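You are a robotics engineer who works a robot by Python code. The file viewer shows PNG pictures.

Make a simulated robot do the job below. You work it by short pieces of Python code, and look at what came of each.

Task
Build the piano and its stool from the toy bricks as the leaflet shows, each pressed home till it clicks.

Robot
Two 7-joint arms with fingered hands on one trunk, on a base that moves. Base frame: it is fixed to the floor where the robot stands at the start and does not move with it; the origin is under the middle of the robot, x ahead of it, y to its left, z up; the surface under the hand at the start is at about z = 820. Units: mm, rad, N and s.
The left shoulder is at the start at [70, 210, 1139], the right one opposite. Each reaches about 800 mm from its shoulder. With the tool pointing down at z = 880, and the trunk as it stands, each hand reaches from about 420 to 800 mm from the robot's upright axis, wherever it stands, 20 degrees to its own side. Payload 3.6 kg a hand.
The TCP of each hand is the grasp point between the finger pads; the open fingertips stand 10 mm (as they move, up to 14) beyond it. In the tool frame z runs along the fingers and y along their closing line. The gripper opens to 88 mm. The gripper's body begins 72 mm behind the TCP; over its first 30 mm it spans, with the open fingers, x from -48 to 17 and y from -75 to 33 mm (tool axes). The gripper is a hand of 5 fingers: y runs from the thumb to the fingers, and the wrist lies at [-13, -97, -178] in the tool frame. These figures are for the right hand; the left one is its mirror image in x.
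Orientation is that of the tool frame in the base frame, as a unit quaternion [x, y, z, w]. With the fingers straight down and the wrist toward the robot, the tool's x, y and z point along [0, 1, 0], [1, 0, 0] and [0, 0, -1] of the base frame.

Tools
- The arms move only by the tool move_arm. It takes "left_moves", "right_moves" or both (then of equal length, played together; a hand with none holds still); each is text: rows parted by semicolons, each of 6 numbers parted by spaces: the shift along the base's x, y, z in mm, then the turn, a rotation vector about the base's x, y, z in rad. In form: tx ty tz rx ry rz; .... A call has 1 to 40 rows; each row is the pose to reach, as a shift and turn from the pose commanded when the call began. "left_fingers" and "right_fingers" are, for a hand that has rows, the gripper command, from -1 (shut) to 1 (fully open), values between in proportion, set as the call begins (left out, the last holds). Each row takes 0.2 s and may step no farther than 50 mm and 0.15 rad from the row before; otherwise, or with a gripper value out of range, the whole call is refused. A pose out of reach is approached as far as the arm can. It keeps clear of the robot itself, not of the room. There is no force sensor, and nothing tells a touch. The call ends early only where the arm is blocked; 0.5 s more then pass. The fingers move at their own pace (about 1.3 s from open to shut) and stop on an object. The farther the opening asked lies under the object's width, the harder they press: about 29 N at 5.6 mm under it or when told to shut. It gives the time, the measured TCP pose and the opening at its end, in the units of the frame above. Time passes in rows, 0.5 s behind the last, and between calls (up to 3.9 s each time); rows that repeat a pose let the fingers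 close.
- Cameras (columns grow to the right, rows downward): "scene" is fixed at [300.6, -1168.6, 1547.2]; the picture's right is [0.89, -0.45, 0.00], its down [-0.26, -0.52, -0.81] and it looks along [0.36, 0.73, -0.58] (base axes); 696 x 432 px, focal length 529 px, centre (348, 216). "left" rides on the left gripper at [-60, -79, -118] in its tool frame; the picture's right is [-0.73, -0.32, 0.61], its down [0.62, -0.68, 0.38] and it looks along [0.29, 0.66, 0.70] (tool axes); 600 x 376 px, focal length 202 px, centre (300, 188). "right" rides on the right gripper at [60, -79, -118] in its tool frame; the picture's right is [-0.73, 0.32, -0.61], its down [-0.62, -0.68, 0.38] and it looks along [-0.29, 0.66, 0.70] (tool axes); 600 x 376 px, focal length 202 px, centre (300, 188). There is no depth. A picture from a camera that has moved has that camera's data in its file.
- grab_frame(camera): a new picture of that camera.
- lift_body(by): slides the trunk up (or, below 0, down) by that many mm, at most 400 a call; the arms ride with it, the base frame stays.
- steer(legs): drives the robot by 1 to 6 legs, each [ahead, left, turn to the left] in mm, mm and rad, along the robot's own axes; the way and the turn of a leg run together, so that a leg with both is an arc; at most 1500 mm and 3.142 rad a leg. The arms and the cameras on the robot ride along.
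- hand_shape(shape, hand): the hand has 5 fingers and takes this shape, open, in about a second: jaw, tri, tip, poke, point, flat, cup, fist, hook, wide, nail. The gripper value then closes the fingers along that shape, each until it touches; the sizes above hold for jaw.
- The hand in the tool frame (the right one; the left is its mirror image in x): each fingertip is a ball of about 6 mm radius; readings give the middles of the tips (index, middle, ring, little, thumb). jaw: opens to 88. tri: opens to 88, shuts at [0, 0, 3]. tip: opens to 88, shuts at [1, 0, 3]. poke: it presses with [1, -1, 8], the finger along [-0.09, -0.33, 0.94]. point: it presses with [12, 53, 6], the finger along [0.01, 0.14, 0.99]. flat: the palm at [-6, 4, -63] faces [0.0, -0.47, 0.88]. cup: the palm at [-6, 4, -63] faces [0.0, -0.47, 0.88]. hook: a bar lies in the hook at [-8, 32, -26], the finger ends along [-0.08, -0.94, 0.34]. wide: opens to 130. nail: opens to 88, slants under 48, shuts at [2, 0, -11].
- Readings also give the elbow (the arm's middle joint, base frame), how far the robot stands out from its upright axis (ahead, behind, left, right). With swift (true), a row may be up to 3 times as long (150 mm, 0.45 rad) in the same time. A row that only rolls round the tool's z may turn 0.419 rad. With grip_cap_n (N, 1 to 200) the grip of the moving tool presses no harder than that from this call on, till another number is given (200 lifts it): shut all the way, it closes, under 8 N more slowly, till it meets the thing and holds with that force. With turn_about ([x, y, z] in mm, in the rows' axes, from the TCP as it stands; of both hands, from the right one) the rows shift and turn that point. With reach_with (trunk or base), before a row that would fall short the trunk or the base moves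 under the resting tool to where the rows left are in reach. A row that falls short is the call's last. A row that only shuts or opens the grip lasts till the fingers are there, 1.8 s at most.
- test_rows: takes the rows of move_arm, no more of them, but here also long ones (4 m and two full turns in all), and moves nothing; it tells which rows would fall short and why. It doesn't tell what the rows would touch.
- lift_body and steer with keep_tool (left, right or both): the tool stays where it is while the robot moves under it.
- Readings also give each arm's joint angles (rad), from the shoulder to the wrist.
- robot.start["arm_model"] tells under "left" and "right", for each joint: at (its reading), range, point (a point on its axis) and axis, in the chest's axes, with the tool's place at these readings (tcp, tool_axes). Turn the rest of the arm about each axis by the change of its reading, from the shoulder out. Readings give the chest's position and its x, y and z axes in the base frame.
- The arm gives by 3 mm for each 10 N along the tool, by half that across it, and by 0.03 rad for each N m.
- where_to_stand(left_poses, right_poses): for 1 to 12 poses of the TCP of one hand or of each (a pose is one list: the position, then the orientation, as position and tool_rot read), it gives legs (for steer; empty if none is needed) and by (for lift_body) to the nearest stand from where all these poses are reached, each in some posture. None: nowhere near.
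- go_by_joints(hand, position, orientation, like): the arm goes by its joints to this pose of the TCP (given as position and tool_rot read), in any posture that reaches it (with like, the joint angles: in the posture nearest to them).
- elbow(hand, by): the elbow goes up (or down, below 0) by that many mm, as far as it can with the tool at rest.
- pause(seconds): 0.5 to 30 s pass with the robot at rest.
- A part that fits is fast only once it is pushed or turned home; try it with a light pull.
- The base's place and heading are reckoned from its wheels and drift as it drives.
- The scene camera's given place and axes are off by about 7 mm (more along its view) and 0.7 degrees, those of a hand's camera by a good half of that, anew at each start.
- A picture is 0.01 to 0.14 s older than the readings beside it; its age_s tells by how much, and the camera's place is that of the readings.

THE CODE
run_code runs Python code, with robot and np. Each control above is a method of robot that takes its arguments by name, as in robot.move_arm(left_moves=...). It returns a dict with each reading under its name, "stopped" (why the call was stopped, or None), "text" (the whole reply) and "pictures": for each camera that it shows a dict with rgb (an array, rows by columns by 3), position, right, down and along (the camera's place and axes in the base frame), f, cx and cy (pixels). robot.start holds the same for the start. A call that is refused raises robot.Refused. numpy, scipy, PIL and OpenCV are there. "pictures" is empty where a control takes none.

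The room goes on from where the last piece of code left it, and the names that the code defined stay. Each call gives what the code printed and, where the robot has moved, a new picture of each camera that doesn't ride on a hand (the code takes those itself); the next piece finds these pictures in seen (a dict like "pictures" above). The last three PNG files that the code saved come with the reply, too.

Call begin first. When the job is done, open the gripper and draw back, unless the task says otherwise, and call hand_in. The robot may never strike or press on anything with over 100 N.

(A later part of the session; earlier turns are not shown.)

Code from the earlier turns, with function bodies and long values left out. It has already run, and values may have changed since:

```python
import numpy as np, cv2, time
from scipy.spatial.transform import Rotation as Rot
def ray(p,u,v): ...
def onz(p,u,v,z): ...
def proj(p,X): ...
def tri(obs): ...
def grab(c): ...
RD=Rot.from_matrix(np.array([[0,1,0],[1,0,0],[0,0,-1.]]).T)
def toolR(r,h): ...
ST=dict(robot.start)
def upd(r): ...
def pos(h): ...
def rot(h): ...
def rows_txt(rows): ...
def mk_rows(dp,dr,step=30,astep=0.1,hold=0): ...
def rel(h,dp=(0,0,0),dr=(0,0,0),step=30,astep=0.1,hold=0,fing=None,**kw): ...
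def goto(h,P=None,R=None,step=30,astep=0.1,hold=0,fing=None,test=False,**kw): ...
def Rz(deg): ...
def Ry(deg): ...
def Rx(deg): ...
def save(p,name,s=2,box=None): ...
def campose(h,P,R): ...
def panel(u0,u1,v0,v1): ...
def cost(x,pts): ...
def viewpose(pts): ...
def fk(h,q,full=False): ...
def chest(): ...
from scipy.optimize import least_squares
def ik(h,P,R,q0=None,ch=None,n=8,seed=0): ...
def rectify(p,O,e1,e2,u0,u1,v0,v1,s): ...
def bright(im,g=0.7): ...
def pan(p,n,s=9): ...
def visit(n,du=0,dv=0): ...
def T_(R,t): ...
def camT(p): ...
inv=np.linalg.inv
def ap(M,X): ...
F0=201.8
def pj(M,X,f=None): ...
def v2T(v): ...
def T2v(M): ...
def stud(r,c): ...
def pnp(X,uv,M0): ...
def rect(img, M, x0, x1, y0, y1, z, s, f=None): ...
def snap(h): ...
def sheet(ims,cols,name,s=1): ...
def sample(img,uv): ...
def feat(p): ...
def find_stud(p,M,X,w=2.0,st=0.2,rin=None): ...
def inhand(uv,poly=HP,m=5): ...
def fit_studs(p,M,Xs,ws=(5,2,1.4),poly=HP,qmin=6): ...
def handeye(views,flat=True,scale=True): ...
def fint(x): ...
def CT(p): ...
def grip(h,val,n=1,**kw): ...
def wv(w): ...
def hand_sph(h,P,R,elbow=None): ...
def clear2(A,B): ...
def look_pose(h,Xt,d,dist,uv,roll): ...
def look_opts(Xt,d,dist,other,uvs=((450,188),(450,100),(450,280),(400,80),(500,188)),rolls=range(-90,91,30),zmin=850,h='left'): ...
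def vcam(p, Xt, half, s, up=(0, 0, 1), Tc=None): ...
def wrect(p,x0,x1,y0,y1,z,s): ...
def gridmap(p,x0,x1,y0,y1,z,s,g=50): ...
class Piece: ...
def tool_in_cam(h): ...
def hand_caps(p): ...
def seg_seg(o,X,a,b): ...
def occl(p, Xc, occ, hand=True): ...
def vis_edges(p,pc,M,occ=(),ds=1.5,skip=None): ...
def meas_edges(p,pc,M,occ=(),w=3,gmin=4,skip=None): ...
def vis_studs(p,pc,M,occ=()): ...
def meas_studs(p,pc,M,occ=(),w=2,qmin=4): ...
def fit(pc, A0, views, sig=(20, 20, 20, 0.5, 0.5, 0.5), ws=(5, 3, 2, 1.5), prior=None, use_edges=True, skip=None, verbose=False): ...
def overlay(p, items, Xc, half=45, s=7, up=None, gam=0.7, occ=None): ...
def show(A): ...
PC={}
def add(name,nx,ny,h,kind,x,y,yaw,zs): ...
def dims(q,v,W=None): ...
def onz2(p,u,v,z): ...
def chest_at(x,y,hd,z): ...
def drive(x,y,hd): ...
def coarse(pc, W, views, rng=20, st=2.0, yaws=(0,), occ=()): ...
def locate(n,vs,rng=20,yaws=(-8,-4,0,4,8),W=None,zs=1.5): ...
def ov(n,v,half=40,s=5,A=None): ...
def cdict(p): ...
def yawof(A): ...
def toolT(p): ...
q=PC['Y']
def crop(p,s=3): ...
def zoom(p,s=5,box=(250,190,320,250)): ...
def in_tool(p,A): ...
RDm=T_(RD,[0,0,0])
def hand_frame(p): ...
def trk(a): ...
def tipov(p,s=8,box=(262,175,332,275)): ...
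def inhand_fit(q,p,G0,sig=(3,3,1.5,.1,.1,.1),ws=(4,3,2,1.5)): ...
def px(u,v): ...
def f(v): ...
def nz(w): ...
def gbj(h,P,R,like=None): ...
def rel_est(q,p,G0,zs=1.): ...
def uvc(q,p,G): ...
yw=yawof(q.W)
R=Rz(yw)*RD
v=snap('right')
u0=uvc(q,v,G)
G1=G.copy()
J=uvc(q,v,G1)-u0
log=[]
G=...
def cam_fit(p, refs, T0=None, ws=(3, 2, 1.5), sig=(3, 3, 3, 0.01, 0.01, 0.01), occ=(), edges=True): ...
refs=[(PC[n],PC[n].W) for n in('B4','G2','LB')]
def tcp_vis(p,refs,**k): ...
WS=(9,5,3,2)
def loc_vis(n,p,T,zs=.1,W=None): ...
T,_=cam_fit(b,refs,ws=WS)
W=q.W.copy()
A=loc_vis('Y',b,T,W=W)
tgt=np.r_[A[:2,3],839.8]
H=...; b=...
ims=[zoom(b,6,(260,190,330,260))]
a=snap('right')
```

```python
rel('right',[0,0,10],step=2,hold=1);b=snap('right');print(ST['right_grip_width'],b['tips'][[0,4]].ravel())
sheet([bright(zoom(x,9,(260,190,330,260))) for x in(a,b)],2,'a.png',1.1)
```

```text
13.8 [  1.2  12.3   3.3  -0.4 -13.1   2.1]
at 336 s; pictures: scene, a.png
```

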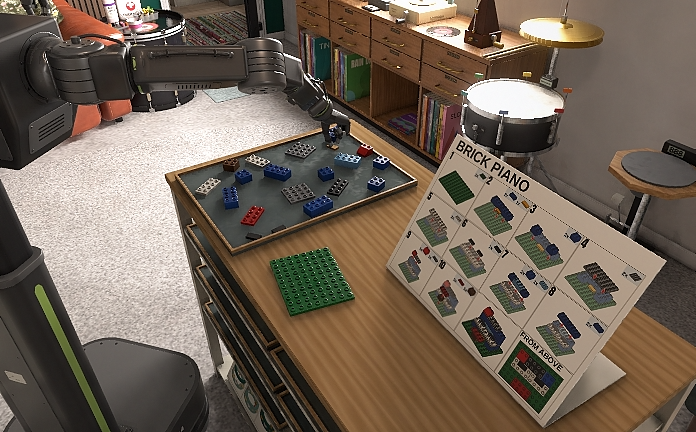

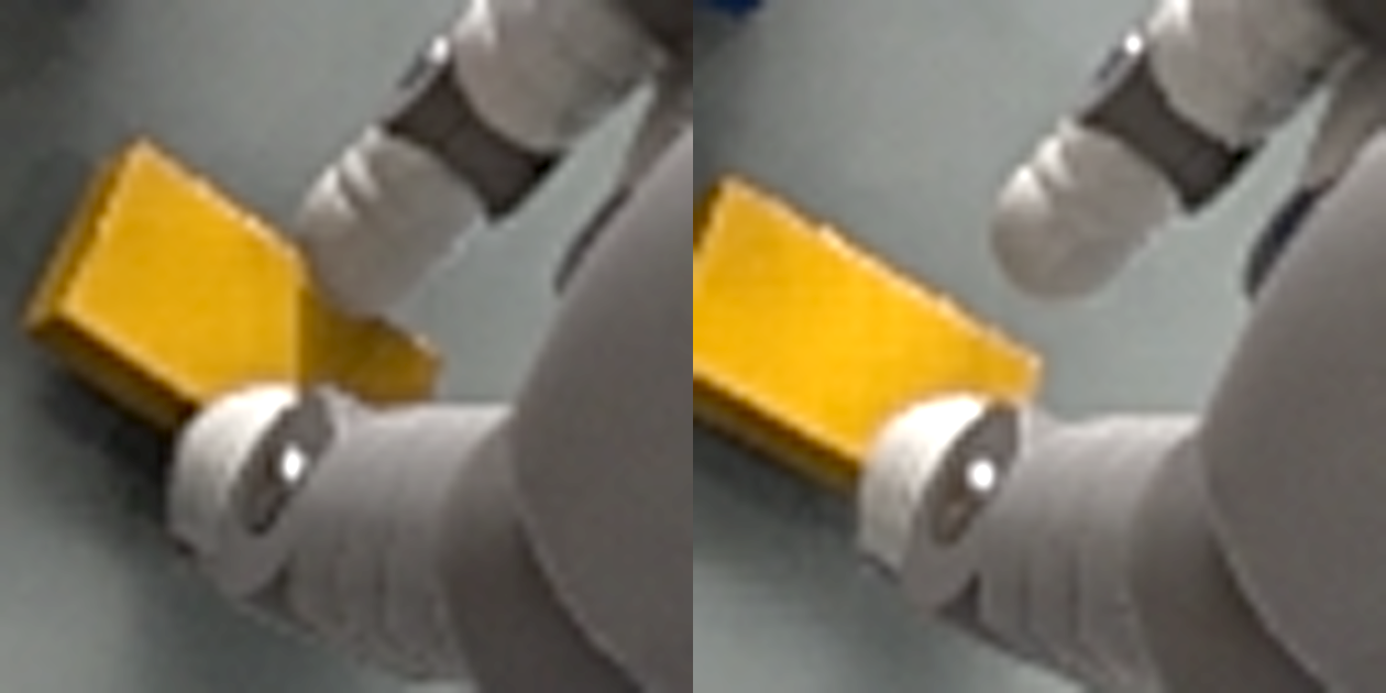

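```python
for x in(a,b):
    T,inf=cam_fit(x,refs,ws=WS);H=T@tool_in_cam('right')@inv(RDm);A=loc_vis('Y',x,T);print(show(H),inf,show(A),x['tcp'])
# tile height from a free fit
for x in (b,v): dims(q,x,q.W)
```

```text
[858.71 0.70 840.18 | -0.10 -0.29 14.42] {'ns': 28, 'inl': 0.95} [857.20 3.28 826.90 | 0.00 -0.01 17.35] [857.8   1.  839.5]
[859.00 0.33 849.51 | -0.11 -0.29 14.43] {'ns': 28, 'inl': 0.94} [855.97 5.34 826.90 | -0.02 -0.05 22.38] [858.2   0.7 848.5]
Y h 6.20 SH 4.30 half-gap 0.07 [0.351 3.    0.241] [854.91 7.31 825.63 | -0.24 -0.56 22.37]
Y h 6.27 SH 4.30 half-gap -0.01 [1.87  3.    2.377] [857.25 1.85 825.81 | -0.01 -0.04 13.02]
at 336 s; pictures: none, as the robot has not moved
```

```python
def servo(tgt,R=None,tolz=.25,tolxy=.6,n=4,h='right',quiet=True):
    for i in range(n+1):
        p=snap(h);H,inf=tcp_vis(p,refs,ws=WS);d=np.array(tgt)-H[:3,3]
        dr=np.zeros(3) if R is None else (R*Rot.from_matrix(H[:3,:3]).inv()).as_rotvec()
        if not quiet:print(show(H),inf)
        if (abs(d[2])<tolz and np.hypot(d[0],d[1])<tolxy and np.linalg.norm(dr)<.008) or i==n:break
        rel(h,d,dr,step=3,hold=1)
    return p,H
def trial(q,w0,w1,cap,z,yaw_off=0,pitch=0,dy=0,dx=0):
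    grip('right',wv(w0),2,grip_cap_n=200)
    p=snap('right');T,_=cam_fit(p,refs,ws=WS);W=q.W.copy();W=T_(Rz(yawof(W)),[W[0,3],W[1,3],826.9])
    W,_=coarse(q,W,[(p,inv(T))],8,1,range(-20,21,5));A=loc_vis(q.name,p,T,W=W);print('piece',show(A))
    R=Rz(yawof(A)+yaw_off);c=A[:2,3]+R.apply([dx,dy,0])[:2];R=R*Ry(pitch)
    p,H=servo(np.r_[c,z+7],R,1,.8,2);T=H@RDm@inv(tool_in_cam('right'));A=loc_vis(q.name,p,T);c=A[:2,3]+R.apply([dx,dy,0])[:2]
    p,H=servo(np.r_[c,z+1.5],R,.4,.5,3);rel('right',[0,0,z-H[2,3]],hold=1)
    out=[]
    def rec(s):
        a=snap('right');out.append(a);print(s,ST['clock'],ST['right_grip_width'],a['tips'][[0,4]].ravel(),show(tcp_vis(a,refs,ws=WS)[0]))
    rec('down')
    grip('right',wv(w1),1,grip_cap_n=cap);rec('closed')
    rel('right',[0,0,6],step=6);rec('lift')
    upd(robot.pause(seconds=2));rec('wait')
    sheet([bright(zoom(x,5,(260,185,335,265))) for x in out],4,'a.png')
    return out
o=trial(q,20,10,4,838.8)
```

```text
piece [855.90 5.34 826.90 | -0.01 -0.02 22.52]
down 340.4 21.0 [  1.1  15.5   2.6  -0.1 -16.3   2.1] [855.21 5.27 838.84 | 0.03 0.25 22.54]
closed 341.6 13.4 [ 1.2 10.8  1.7  0.1 -8.6  0.5] [854.97 5.07 839.54 | -0.01 0.15 22.53]
lift 342.5 9.5 [ 1.   6.5  1.8  0.3 -8.1  0.7] [854.95 6.29 843.96 | -0.03 0.21 22.57]
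wait 344.5 10.2 [  0.3  10.8   4.1   0.5 -12.3   1.8] [855.06 6.16 843.93 | -0.02 0.18 22.55]
at 344 s; pictures: scene, a.png
```

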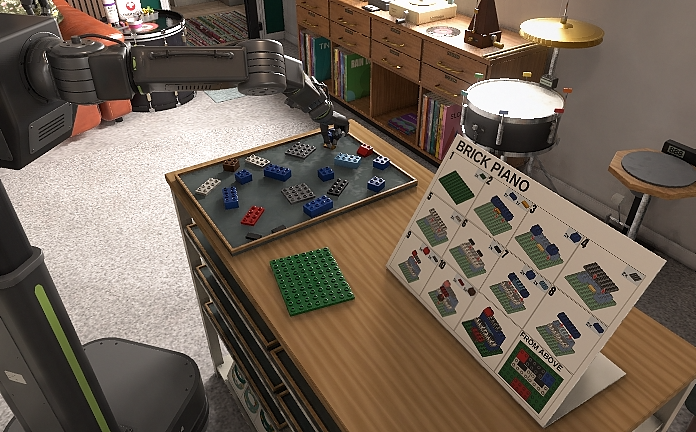

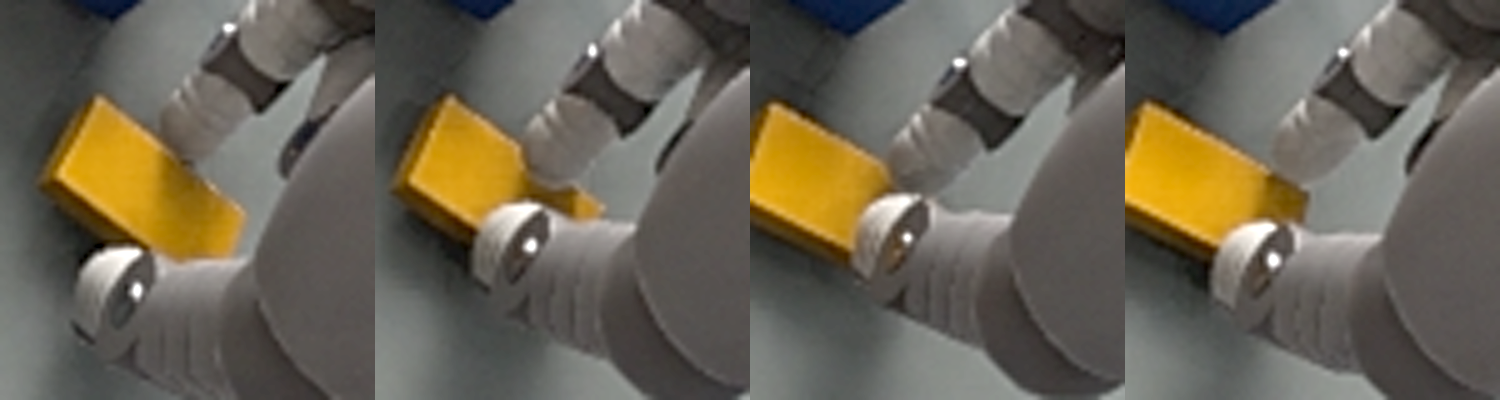

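```python
rel('right',[0,0,15],step=8)
upd(robot.hand_shape(shape='tri',hand='right'));grip('right',wv(44),5,grip_cap_n=200)
p=snap('right');T,_=cam_fit(p,refs,ws=WS);W=q.W.copy();W,_=coarse(q,W,[(p,inv(T))],10,1,range(-20,21,5));A=loc_vis('Y',p,T,W=W);print(show(A),p['tips'][[0,1,4]].ravel())
R=Rz(yawof(A));f=R.apply([1,0,0]);c=A[:2,3]-f[:2]*11
servo(np.r_[c,848],R,1,1,2)
for k,z in enumerate((839.5,841.5,842.5,843.5,844.5,845.5)):
    p,H=servo(np.r_[c,z],R,.3,1.5,3)
    st=7 if k==0 else 3
    rel('right',-f*st,step=1.5,hold=1);c=c-f[:2]*st
    p=snap('right');T,_=cam_fit(p,refs,ws=WS);H=T@tool_in_cam('right')@inv(RDm)
    W,_=coarse(q,q.W,[(p,inv(T))],5,.5,(-3,0,3));A=loc_vis('Y',p,T,W=W);G=inv(H)@A
    print('z %.2f'%H[2,3],show(G),'far edge',ap(G,[q.a,0,6.4])[0].round(2),show(A))
save(bright(zoom(p,7,(255,170,345,280))),'a.png',1)
```

```text
[849.97 11.97 826.91 | -0.05 -0.05 33.14] [  7.1  28.2   2.4  -7.8  27.8   2.3   0.2 -28.1   2.5]
z 838.74 [14.03 -0.21 -11.77 | -0.06 -0.41 2.08] far edge 21.88 [847.10 9.72 826.88 | -0.02 -0.04 35.02]
z 841.27 [15.47 -0.65 -14.49 | 0.13 0.20 1.51] far edge 23.39 [846.10 9.26 826.84 | 0.02 -0.03 34.97]
z 842.52 [16.86 -0.14 -15.66 | -0.30 -0.18 1.76] far edge 24.73 [844.64 8.43 826.82 | 0.05 -0.04 34.73]
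z 843.95 [19.17 -0.09 -17.14 | 0.13 -0.07 0.53] far edge 27.06 [843.36 7.21 826.81 | 0.04 -0.06 34.04]
z 844.52 [21.47 -0.37 -17.70 | 0.15 -0.11 0.64] far edge 29.36 [842.93 6.94 826.80 | 0.03 -0.08 33.67]
z 845.86 [24.46 0.08 -19.00 | 0.10 -0.24 0.63] far edge 32.33 [842.91 6.91 826.80 | 0.02 -0.11 33.62]
at 360 s; pictures: scene, a.png
```

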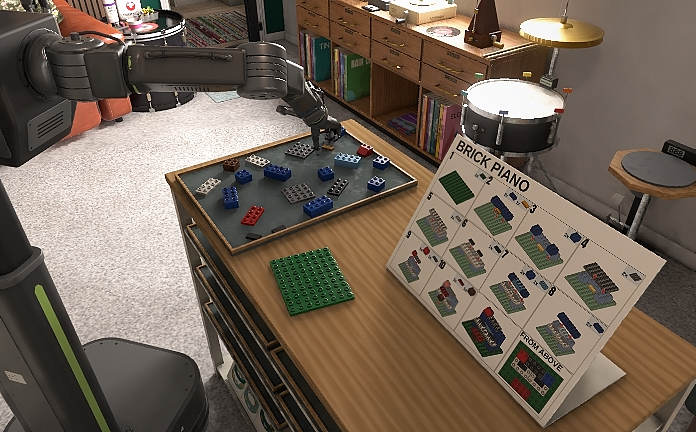

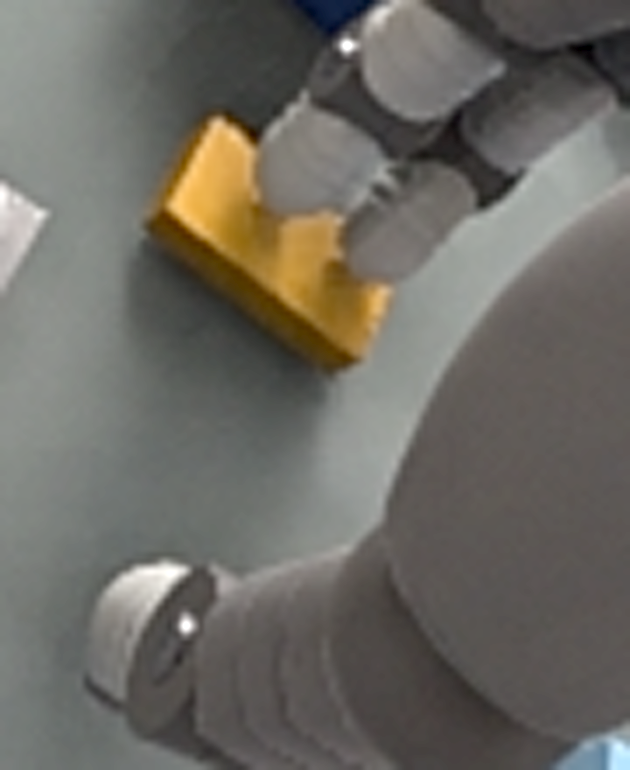

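```python
rel('right',[0,0,25],step=8)
upd(robot.hand_shape(shape='tip',hand='right'))
def gap(): t=np.array(ST['right_fingertips']);return round(t[0,1]-t[4,1]-13,1)
for cap in(1,200):
  for w0,w1 in((21,15),(18.5,15)):
    grip('right',wv(w0),3,grip_cap_n=200);upd(robot.pause(seconds=1));s='cap %g %g(%s,%s)->%g: '%(cap,w0,ST['right_grip_width'],gap(),w1);t0=ST['clock']
    grip('right',wv(w1),1,grip_cap_n=cap);s+='t%.1f %s %s | '%(ST['clock']-t0,ST['right_grip_width'],gap())
    for i in range(4):
        upd(robot.pause(seconds=.5));s+='t%.1f %s %s | '%(ST['clock']-t0,ST['right_grip_width'],gap())
    print(s)
```

```text
cap 1 21(19.4,20.4)->15: t0.9 14.0 14.1 | t1.4 14.4 15.3 | t1.9 14.4 15.3 | t2.4 14.4 15.3 | t3.0 14.4 15.3 | 
cap 1 18.5(16.8,18.4)->15: t0.5 14.2 15.3 | t1.0 13.4 15.3 | t1.5 13.3 15.3 | t2.0 13.3 15.3 | t2.5 13.3 15.3 | 
cap 200 21(18.4,18.6)->15: t0.9 12.6 14.1 | t1.4 12.7 14.1 | t1.9 12.7 14.1 | t2.4 12.7 14.1 | t2.9 12.7 14.1 | 
cap 200 18.5(16.4,18.2)->15: t0.6 13.9 14.4 | t1.1 13.7 13.7 | t1.6 13.7 13.7 | t2.2 13.7 13.7 | t2.7 13.7 13.7 |
at 382 s; pictures: scene
```

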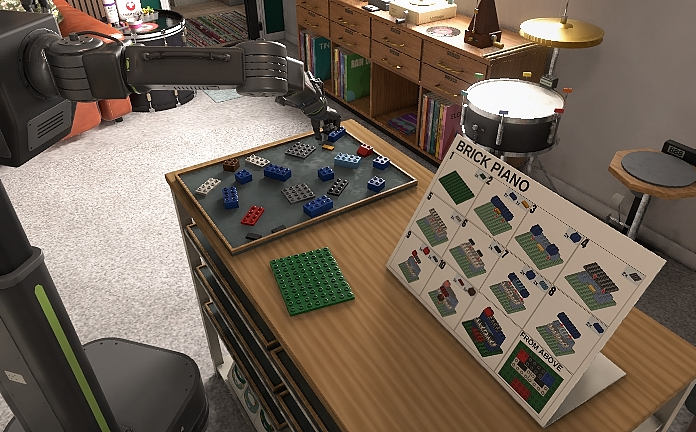

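```python
o=trial(q,19,14.6,1,839.3,yaw_off=-2)
```

```text
piece [842.95 6.85 826.89 | -0.02 -0.04 33.78]
down 387.7 16.7 [  0.8  15.4   3.    0.1 -15.9   2.9] [842.97 6.85 839.09 | 0.00 0.26 31.51]
closed 388.6 16.0 [  1.   14.2   2.5  -1.  -13.3   1.6] [842.86 6.88 838.95 | -0.01 0.22 31.53]
lift 389.4 14.8 [  0.3  13.    3.2   0.2 -14.7   1.7] [842.37 7.07 844.43 | -0.02 0.24 31.59]
wait 391.4 14.9 [  0.3  13.    3.2   0.2 -14.7   1.7] [842.57 6.89 844.51 | 0.01 0.23 31.54]
at 391 s; pictures: scene, a.png
```

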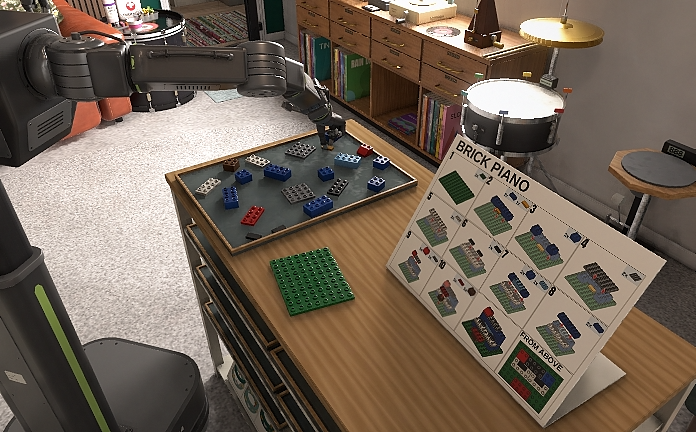

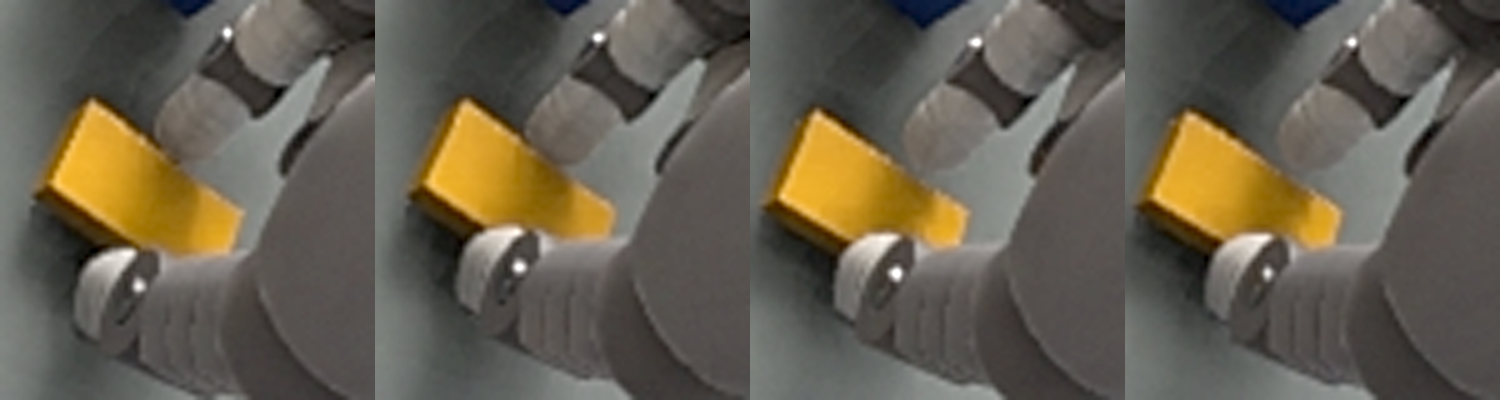

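```python
rel('right',[0,0,20],step=8)
upd(robot.hand_shape(shape='nail',hand='right'));grip('right',wv(22),6,grip_cap_n=200)
def probe(c,R,z0,n=7,st=.8):
    p,H=servo(np.r_[c,z0],R,.5,.6,3);zs=[H[2,3]]
    for i in range(n):
        rel('right',[0,0,-st],hold=1);p=snap('right');H=tcp_vis(p,refs,ws=WS)[0];zs.append(H[2,3]);print(i,show(H),p['tips'][[0,4]].ravel())
        if i>1 and zs[-3]-zs[-1]<st*.7:break
    rel('right',[0,0,8],step=4,hold=1)
A=q.W;R=Rz(yawof(A));c=A[:2,3]-R.apply([0,1.5,0])[:2]
servo(np.r_[c,835],R,1,1,2)
probe(c,R,826.5,9)
```

```text
0 [843.78 5.19 825.73 | 0.01 -0.01 33.51] [  2.   17.4  -9.8   1.7 -17.2 -10.8]
1 [843.64 4.92 825.48 | -0.00 0.05 33.50] [  2.   17.4  -9.8   1.7 -17.2 -10.8]
2 [843.68 4.71 824.44 | -0.00 0.01 33.47] [  2.   17.4  -9.8   1.7 -17.2 -10.8]
3 [843.68 4.74 824.24 | 0.01 -0.04 33.47] [  2.   17.4  -9.8   1.7 -17.2 -10.8]
4 [844.13 4.85 823.73 | 0.03 -0.10 33.45] [  2.   17.4  -9.8   1.7 -17.2 -10.8]
5 [843.69 5.45 823.52 | 0.04 -0.09 33.39] [  2.5  17.6 -11.    1.7 -17.2 -10.8]
6 [843.41 5.29 823.33 | 0.05 -0.11 33.39] [  2.5  17.6 -11.    2.9 -17.1 -11.7]
at 406 s; pictures: scene
```

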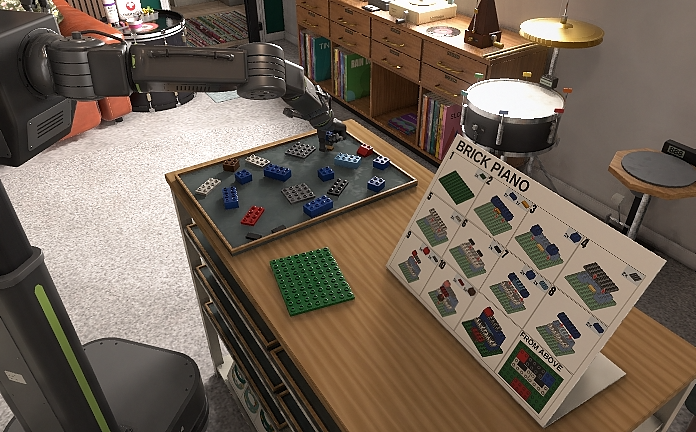

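```python
o=trial(q,20,13,1,824.1,dy=-1.7)
```

```text
piece [841.77 7.35 826.89 | -0.03 -0.01 36.43]
down 408.2 20.3 [  2.2  16.3 -10.5   1.9 -16.8 -11.2] [842.63 5.75 824.27 | 0.25 -0.31 36.67]
closed 409.5 17.0 [  2.2  13.7 -11.2   1.6 -15.7 -11.3] [842.45 5.86 823.60 | 0.26 -0.28 36.66]
lift 410.6 14.9 [  2.1  11.8  -9.6   1.8 -14.1 -11.1] [842.67 5.81 829.21 | 0.21 -0.22 36.72]
wait 412.6 14.2 [  2.1  11.8  -9.6   1.8 -14.1 -11.1] [842.92 5.63 829.13 | 0.24 -0.20 36.67]
at 413 s; pictures: scene, a.png
```

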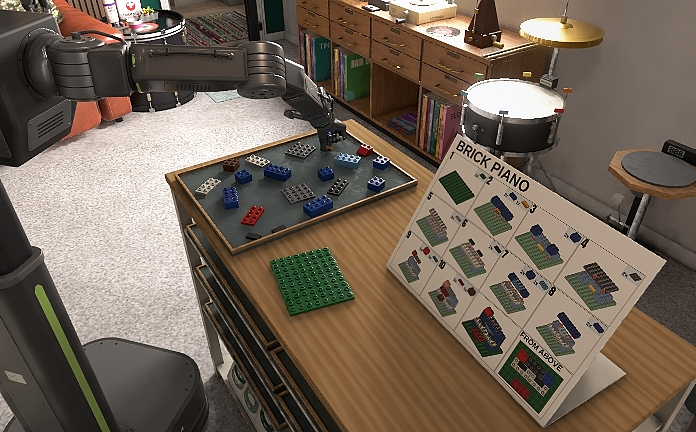

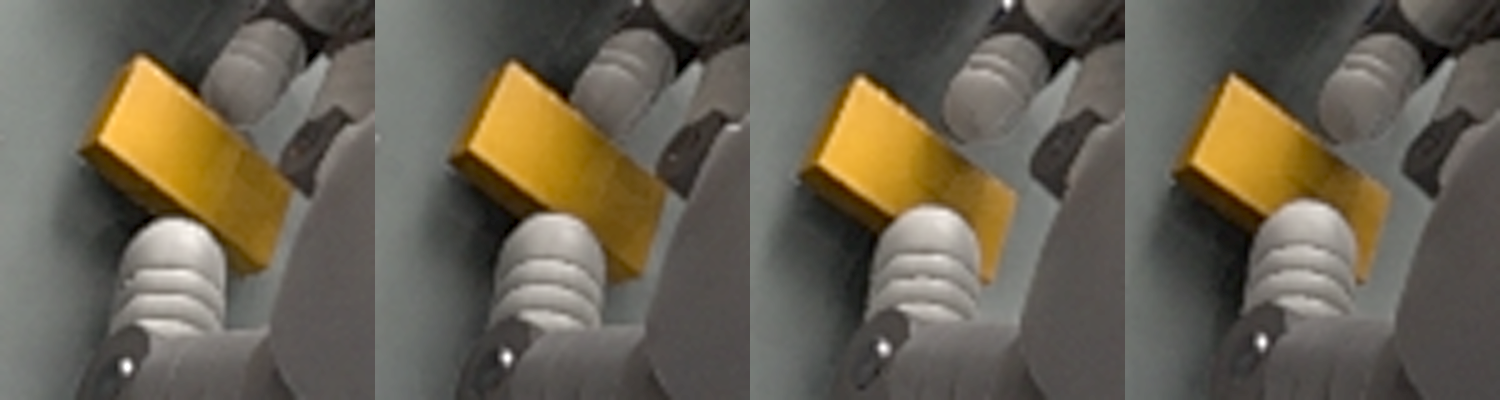

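```python
def setup(q,w0,z,yaw_off=0,pitch=0,dy=0,dx=0,zf=826.9):
    grip('right',wv(w0),2,grip_cap_n=200)
    p=snap('right');T,_=cam_fit(p,refs,ws=WS);W=q.W.copy();W=T_(Rz(yawof(W)),[W[0,3],W[1,3],zf])
    W,_=coarse(q,W,[(p,inv(T))],8,1,range(-20,21,5));A=loc_vis(q.name,p,T,W=W);print('piece',show(A))
    R=Rz(yawof(A)+yaw_off);c=A[:2,3]+R.apply([dx,dy,0])[:2];R1=R*Ry(pitch)
    p,H=servo(np.r_[c,z+8],R1,1,.8,2);T=H@RDm@inv(tool_in_cam('right'));A=loc_vis(q.name,p,T);c=A[:2,3]+R.apply([dx,dy,0])[:2]
    p,H=servo(np.r_[c,z+1.5],R1,.4,.5,3);rel('right',[0,0,z-H[2,3]],hold=1)
OUT=[]
def rec(s):
    a=snap('right');OUT.append(a);print(s,ST['clock'],ST['right_grip_width'],gap(),a['tips'][[0,4]].ravel(),show(tcp_vis(a,refs,ws=WS)[0]));return a
def showout(n=4,s=5,box=(260,185,335,265)):
    sheet([bright(zoom(x,s,box)) for x in OUT],n,'a.png');OUT.clear()
rel('right',[0,0,6],step=6)
setup(q,20,824.2,dy=-1.9);rec('down')
for cap in(1.5,2,2.5,3):
    grip('right',wv(11),1,grip_cap_n=cap);upd(robot.pause(seconds=.5));rec('cap%g'%cap)
    if gap()<14:break
showout()
```

```text
piece [839.77 7.00 826.89 | -0.02 -0.01 39.34]
down 418.1 20.0 19.4 [  1.2  16.1 -10.2   2.2 -16.3 -12.5] [840.58 4.81 824.24 | 0.05 -0.07 39.30]
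cap1.5 420.0 13.6 13.2 [  4.   11.7 -11.    1.7 -14.5 -12.2] [840.50 4.76 824.25 | 0.06 -0.10 39.31]
at 420 s; pictures: scene, a.png
```

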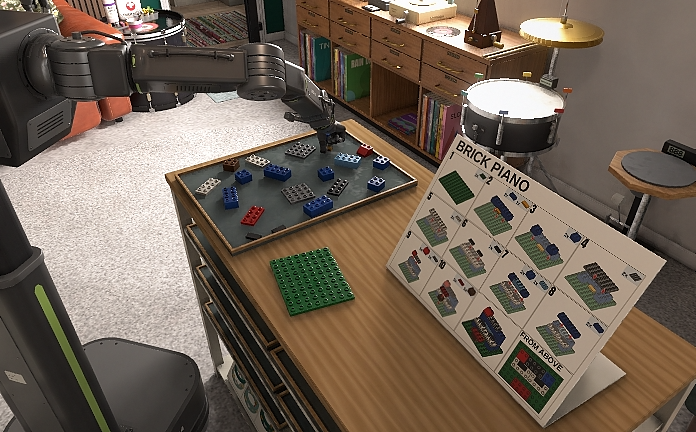

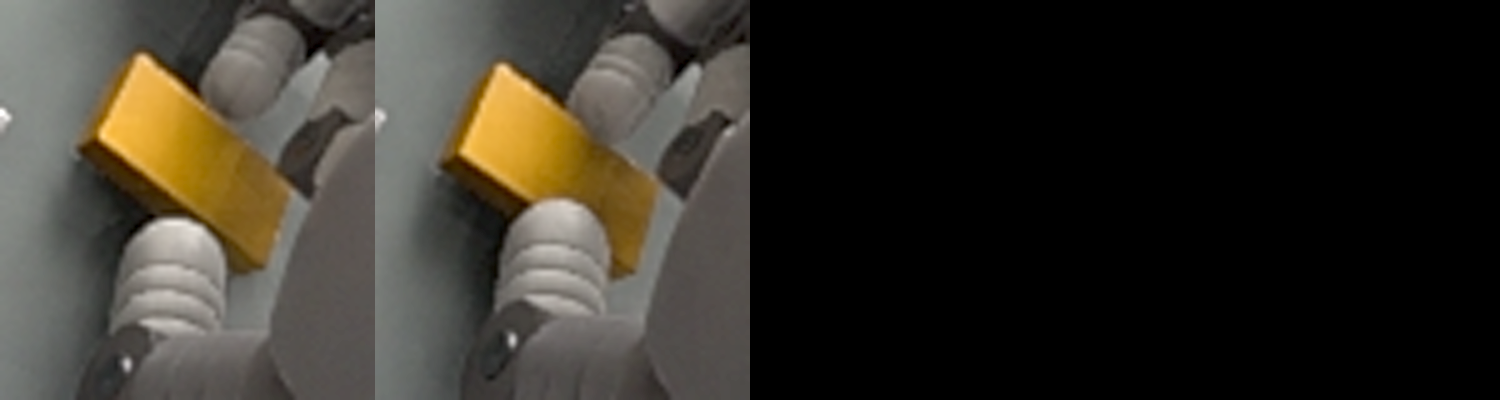

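```python
rec('0');rel('right',[0,0,6],step=3);rec('lift');upd(robot.pause(seconds=2));rec('wait');showout(3,6)
```

```text
0 420.0 13.6 13.2 [  4.   11.7 -11.    1.7 -14.5 -12.2] [840.50 4.76 824.25 | 0.06 -0.10 39.31]
lift 421.0 12.9 10.8 [  3.3  10.8 -11.5   2.4 -13.  -12. ] [840.15 4.48 829.90 | -0.02 -0.01 39.29]
wait 423.0 11.4 9.5 [  3.3  10.8 -11.5   2.6 -11.7 -12.1] [840.17 4.60 830.10 | -0.03 -0.08 39.29]
at 423 s; pictures: scene, a.png
```

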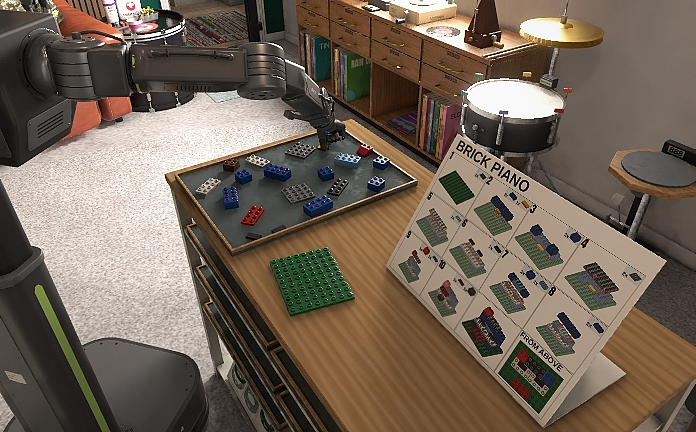

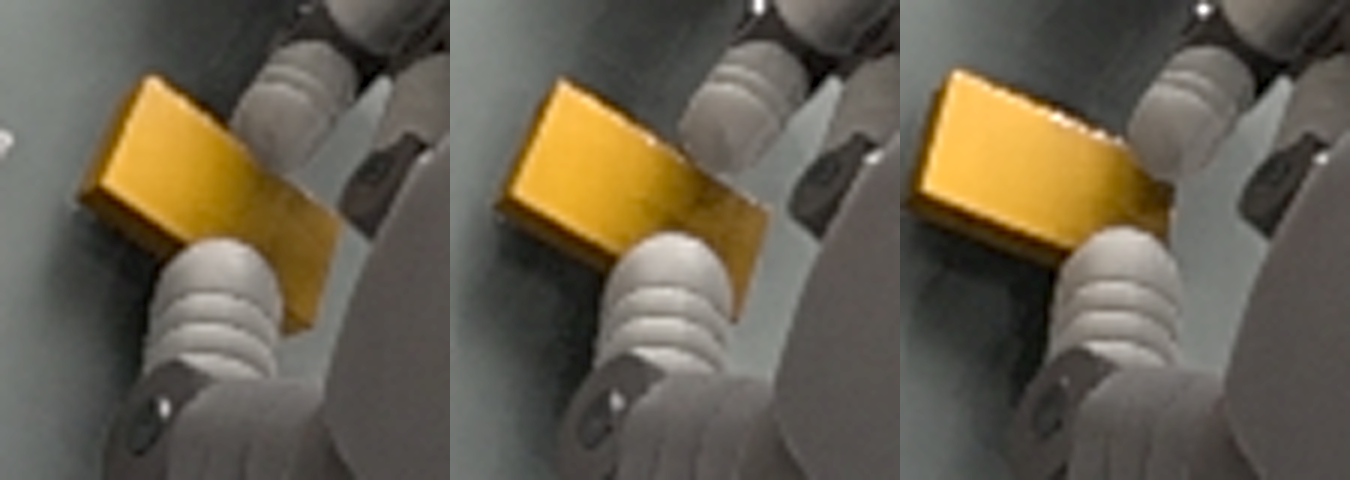

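```python
a=rec('now');upd(robot.pause(seconds=1));b=rec('later')
for x in(a,b):
    T,_=cam_fit(x,refs,ws=WS);H=T@tool_in_cam('right')@inv(RDm)
    W,_=coarse(q,q.W,[(x,inv(T))],12,1,range(-10,41,5));A,inf=fit(q,W,[(x,inv(T),[])],sig=(5,5,4,.3,.3,.3),ws=(4,3,2,1.5));print(show(A),show(inv(H)@A),inf)
showout(2,7,(250,180,335,265))
```

```text
now 423.0 11.4 9.5 [  3.3  10.8 -11.5   2.6 -11.7 -12.1] [840.16 4.60 830.10 | -0.03 -0.08 39.29]
later 424.0 11.9 10.7 [  3.1  12.  -10.7   2.6 -11.7 -12.1] [840.18 4.60 830.08 | -0.04 -0.10 39.29]
[842.95 14.23 819.07 | -31.21 -30.22 57.45] [8.24 5.69 -11.03 | -31.15 -30.16 18.13] {'ne': 61, 'ns': 0, 'inl': 0.93, 'sd': array([0.194, 0.222, 0.94 , 2.719, 1.386, 0.672]), 'cost': np.float64(16.987387980332766)}
[832.63 16.19 821.89 | -7.32 -17.01 70.62] [1.48 13.75 -8.18 | -7.23 -16.95 31.31] {'ne': 75, 'ns': 0, 'inl': 0.93, 'sd': array([0.093, 0.392, 0.8  , 1.32 , 1.091, 0.381]), 'cost': np.float64(10.475606886092345)}
at 424 s; pictures: scene, a.png
```

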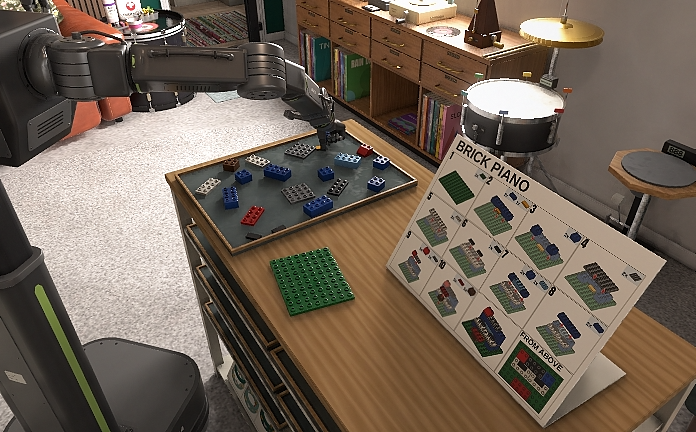

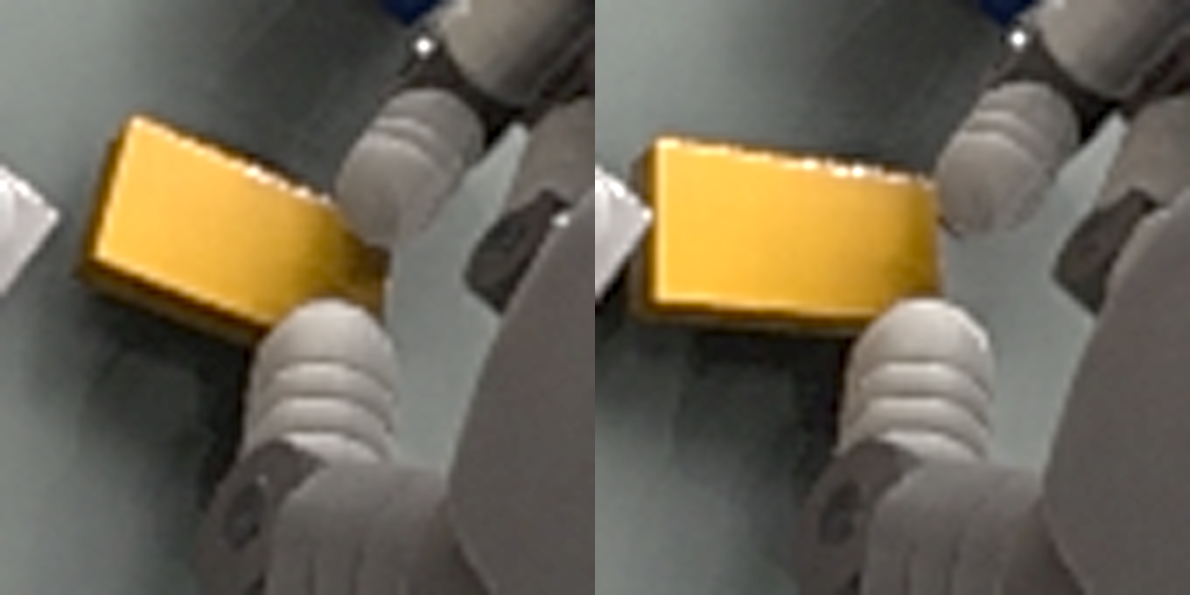

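```python
grip('right',wv(36),3,grip_cap_n=200);rel('right',[0,0,35],step=8)
upd(robot.hand_shape(shape='tri',hand='right'));grip('right',wv(46),4)
p=snap('right');T,_=cam_fit(p,refs,ws=WS);W,_=coarse(q,T_(Rz(60),[833,16,826.9]),[(p,inv(T))],14,1,range(-30,41,5));A=loc_vis('Y',p,T,W=W);print(show(A))
ims=[cv2.resize(overlay(p,[(q,inv(T)@A,(255,0,255))],ap(inv(T)@A,[0,0,3]),45,5),(450,450))]
L=PC['LB'];R=Rz(yawof(L.W))
goto('right',np.r_[L.W[:2,3],875],R*RD,hold=1);p=snap('right');locate('LB',[p],4,(0,),zs=1)
goto('right',np.r_[L.W[:2,3],843],Rz(yawof(L.W))*RD,step=8,hold=1);p=snap('right');G0=inv(hand_frame(p))@L.W;G,inf=inhand_fit(L,p,G0);print(show(G),inf)
ims.append(ov('LB',p,45,5,hand_frame(p)@G));sheet(ims,2,'a.png')
```

```text
[826.87 13.86 826.89 | 0.01 -0.04 71.56]
LB [851.14 -91.87 826.70 | -0.15 -0.15 41.09] sc 0.85 145 7 0.97 [0.129 0.091 0.231]
[1.17 0.22 -17.16 | -0.53 -0.22 -0.07] {'ne': 136, 'ns': 5, 'inl': 0.95, 'sd': array([0.177, 0.119, 0.244, 0.251, 0.242, 0.17 ]), 'cost': np.float64(12.740483182603088)}
at 433 s; pictures: scene, a.png
```

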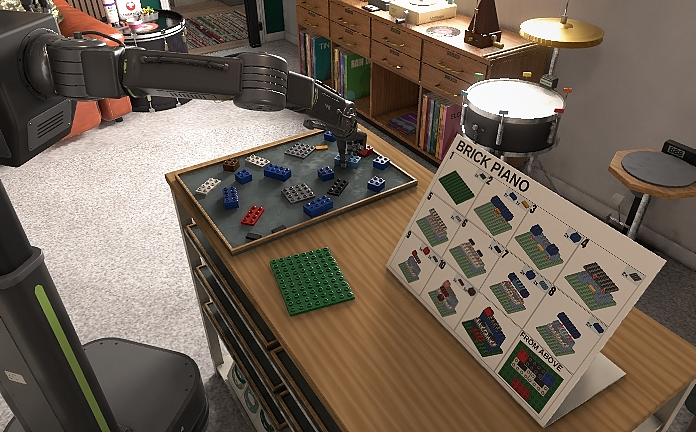

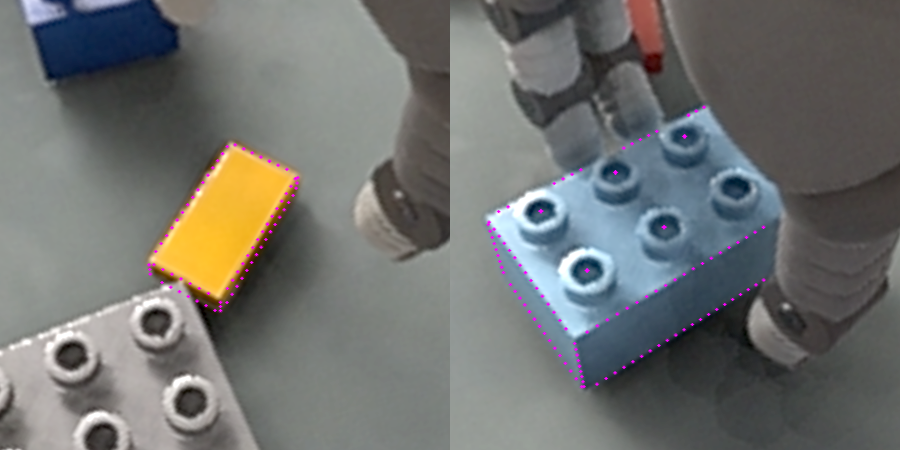

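```python
def held(L,G,s='',sig=(3,3,3,.1,.1,.1)):
    p=snap('right');G,inf=inhand_fit(L,p,G,sig=sig);print(s,ST['clock'],ST['right_grip_width'],gap(),show(G),inf['ns'],inf['inl'],inf['sd'][:3]);return G,p
grip('right',-1,3,grip_cap_n=3);G,p=held(L,G,'closed')
rel('right',[0,0,15],step=5);G,p=held(L,G,'lift')
for i in range(3): upd(robot.pause(seconds=4));G,p=held(L,G,'wait')
grip('right',-1,3,grip_cap_n=8);G,p=held(L,G,'cap8')
for i in range(3): upd(robot.pause(seconds=4));G,p=held(L,G,'wait')
print(p['tips'][[0,1,4]].ravel())
save(ov('LB',p,45,6,hand_frame(p)@G),'a.png',1)
```

```text
closed 434.8 15.8 20.7 [1.77 1.66 -14.95 | -0.49 -3.57 4.75] 1 0.92 [0.595 0.366 1.603]
lift 435.9 15.2 20.5 [3.28 1.24 -18.37 | -0.04 -3.74 5.85] 1 0.88 [0.426 0.263 1.119]
wait 439.9 14.6 19.9 [2.61 1.17 -17.61 | 0.63 -4.70 6.06] 1 0.9 [0.476 0.343 1.259]
wait 443.9 14.5 19.9 [2.89 1.09 -18.23 | 0.55 -4.18 6.54] 1 0.85 [0.471 0.33  1.281]
wait 447.9 14.5 19.9 [2.94 0.96 -18.50 | 0.48 -4.14 6.15] 1 0.88 [0.46  0.315 1.257]
cap8 448.6 15.8 19.0 [2.55 1.32 -16.56 | 0.92 -3.48 6.49] 1 0.85 [0.457 0.326 1.191]
wait 452.6 15.7 19.0 [3.59 1.13 -18.63 | 1.23 -3.94 5.78] 2 0.85 [0.468 0.316 1.283]
wait 456.6 15.9 19.0 [2.55 0.90 -16.64 | -0.51 -3.91 5.20] 1 0.85 [0.534 0.299 1.469]
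wait 460.6 15.9 19.0 [2.10 1.16 -15.42 | -0.58 -4.57 5.25] 1 0.81 [0.546 0.305 1.559]
[  8.   11.1   4.4  -7.6  13.3   3.1  -2.  -20.9   2.9]
at 461 s; pictures: scene, a.png
```

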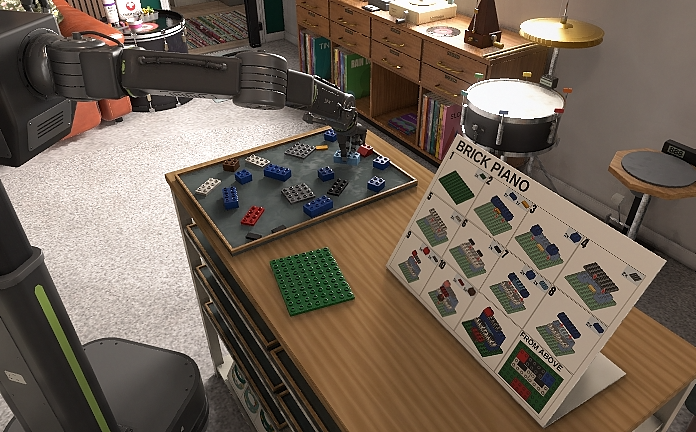

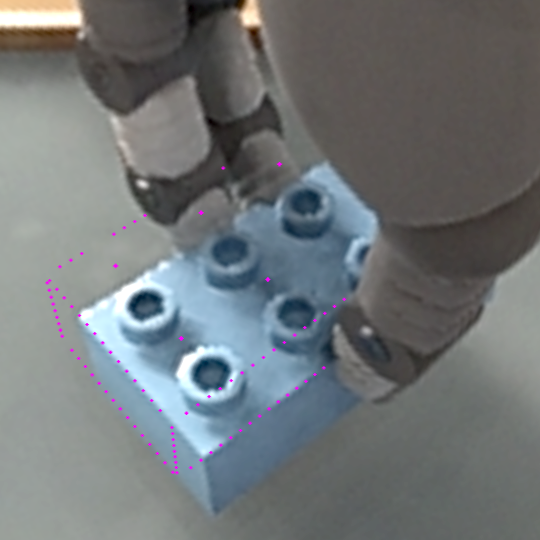

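```python
def coarse3(pc,G0,p,C,rx=8,ry=4,rz=4,yaws=(-6,0,6),st=1.):
    best=None
    for dz in np.arange(-rz,rz+.1,2):
        W=G0.copy();W[2,3]+=dz;A,sc=coarse(pc,W,[(p,C)],rx,st,yaws)
        if best is None or sc>best[1]:best=(A,sc)
    return best
C=inv(CT(p))@hand_frame(p)
G1,sc=coarse3(L,T_(Rz(4),[-5,0,-17]),p,C);G,inf=fit(L,G1,[(p,C,[])],sig=(5,5,5,.2,.2,.2),ws=(4,3,2,1.5));print(sc,show(G),inf)
sheet([tipov(p,7,(250,170,350,280)),cv2.resize(ov('LB',p,(40,44),7,hand_frame(p)@G),(700,770))],2,'a.png')
```

```text
0.6628759823405007 [-5.14 -0.60 -20.33 | -0.51 0.70 4.90] {'ne': 120, 'ns': 5, 'inl': 0.95, 'sd': array([0.165, 0.112, 0.242, 0.221, 0.286, 0.137]), 'cost': np.float64(13.308488843665048)}
at 461 s; pictures: a.png
```

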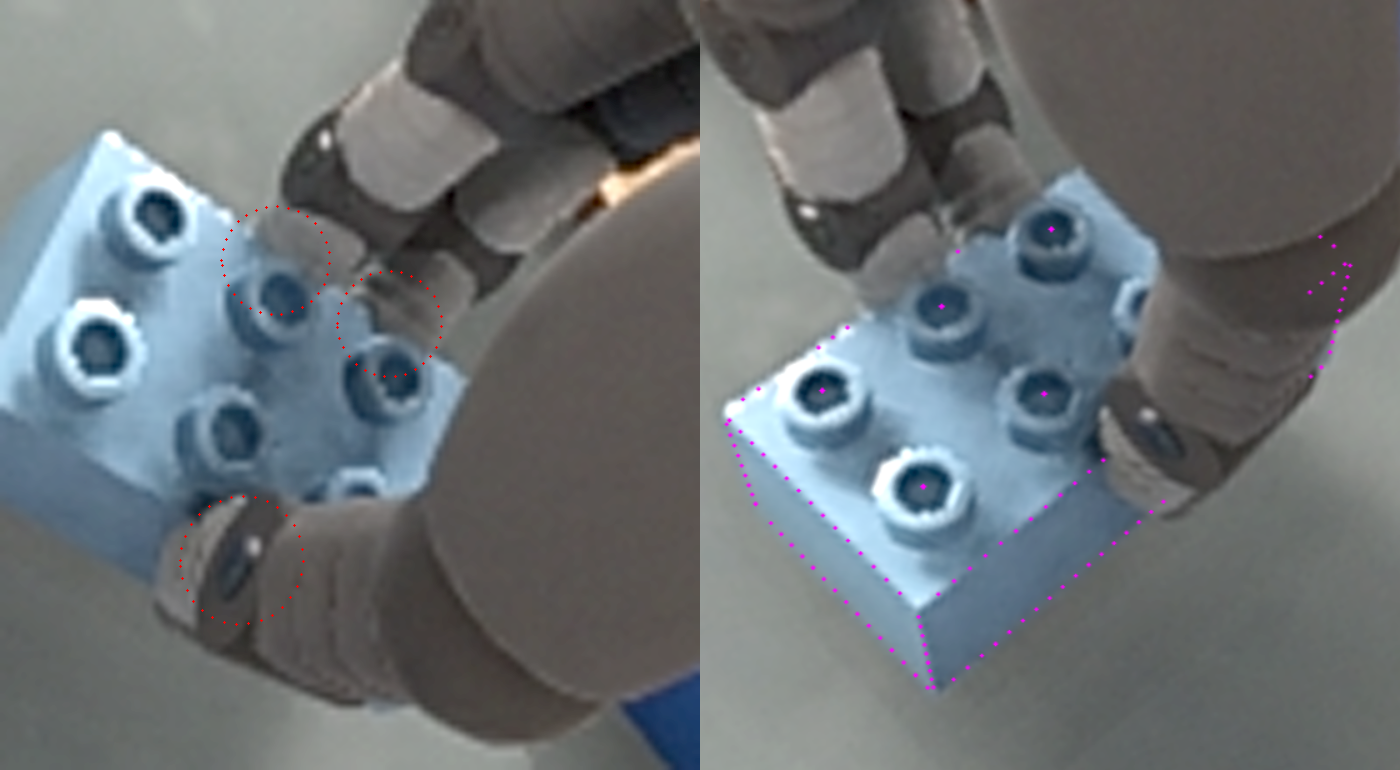

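```python
H=hand_frame(p);print(show(H),show(H@G))
rel('right',[0,0,826.9-(H@G)[2,3]],step=3,hold=1)
grip('right',wv(46),4,grip_cap_n=200)
rel('right',[-2,-2,-4],hold=1)
p=snap('right');L.W=H@G;locate('LB',[p],5,zs=.5);G=inv(hand_frame(p))@L.W;print(show(G))
def hf(L,G,s=''):
    p=snap('right');C=inv(CT(p))@hand_frame(p);G1,sc=coarse3(L,G,p,C,5,rz=0,yaws=(-3,0,3));G,inf=fit(L,G1,[(p,C,[])],sig=(5,5,5,.2,.2,.2),ws=(3,2,1.5))
    t=p['tips'];print(s,ST['clock'],ST['right_grip_width'],gap(),show(G),inf['ns'],inf['inl'],t[[0,1,4],1],t[[0,1,4],2]);return G,p
for cap in(1,1.5,2,3):
    grip('right',-1,3,grip_cap_n=cap);upd(robot.pause(seconds=1));G,p=hf(L,G,'cap %g'%cap);OUT.append(p)
showout(4,4,(245,170,340,280))
```

```text
[849.41 -93.09 860.24 | -0.38 -0.01 41.00] [846.02 -97.01 839.91 | -0.88 0.72 45.89]
LB [846.74 -96.92 826.35 | -0.11 -0.07 44.27] sc 0.76 127 5 0.96 [0.161 0.105 0.256]
[-1.86 -0.27 -16.75 | 0.09 -0.03 3.15]
cap 1 467.3 20.0 22.4 [-2.47 -0.71 -19.88 | -0.24 -0.06 0.49] 4 0.95 [ 16.2  15.7 -19.2] [3.8 3.9 3. ]
cap 1.5 469.0 20.1 22.8 [-2.73 -0.75 -19.88 | -0.34 -0.08 0.84] 4 0.95 [ 16.6  15.7 -19.2] [3.1 3.9 3. ]
cap 2 470.7 18.9 22.8 [-3.11 -0.69 -18.42 | -0.43 -0.16 1.15] 4 0.93 [ 15.4  15.7 -20.4] [3.9 3.9 2.1]
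cap 3 472.5 18.2 20.8 [-3.96 -0.57 -17.18 | -0.50 0.11 0.67] 4 0.94 [ 14.   13.8 -19.8] [4.  2.6 3.6]
at 473 s; pictures: scene, a.png
```

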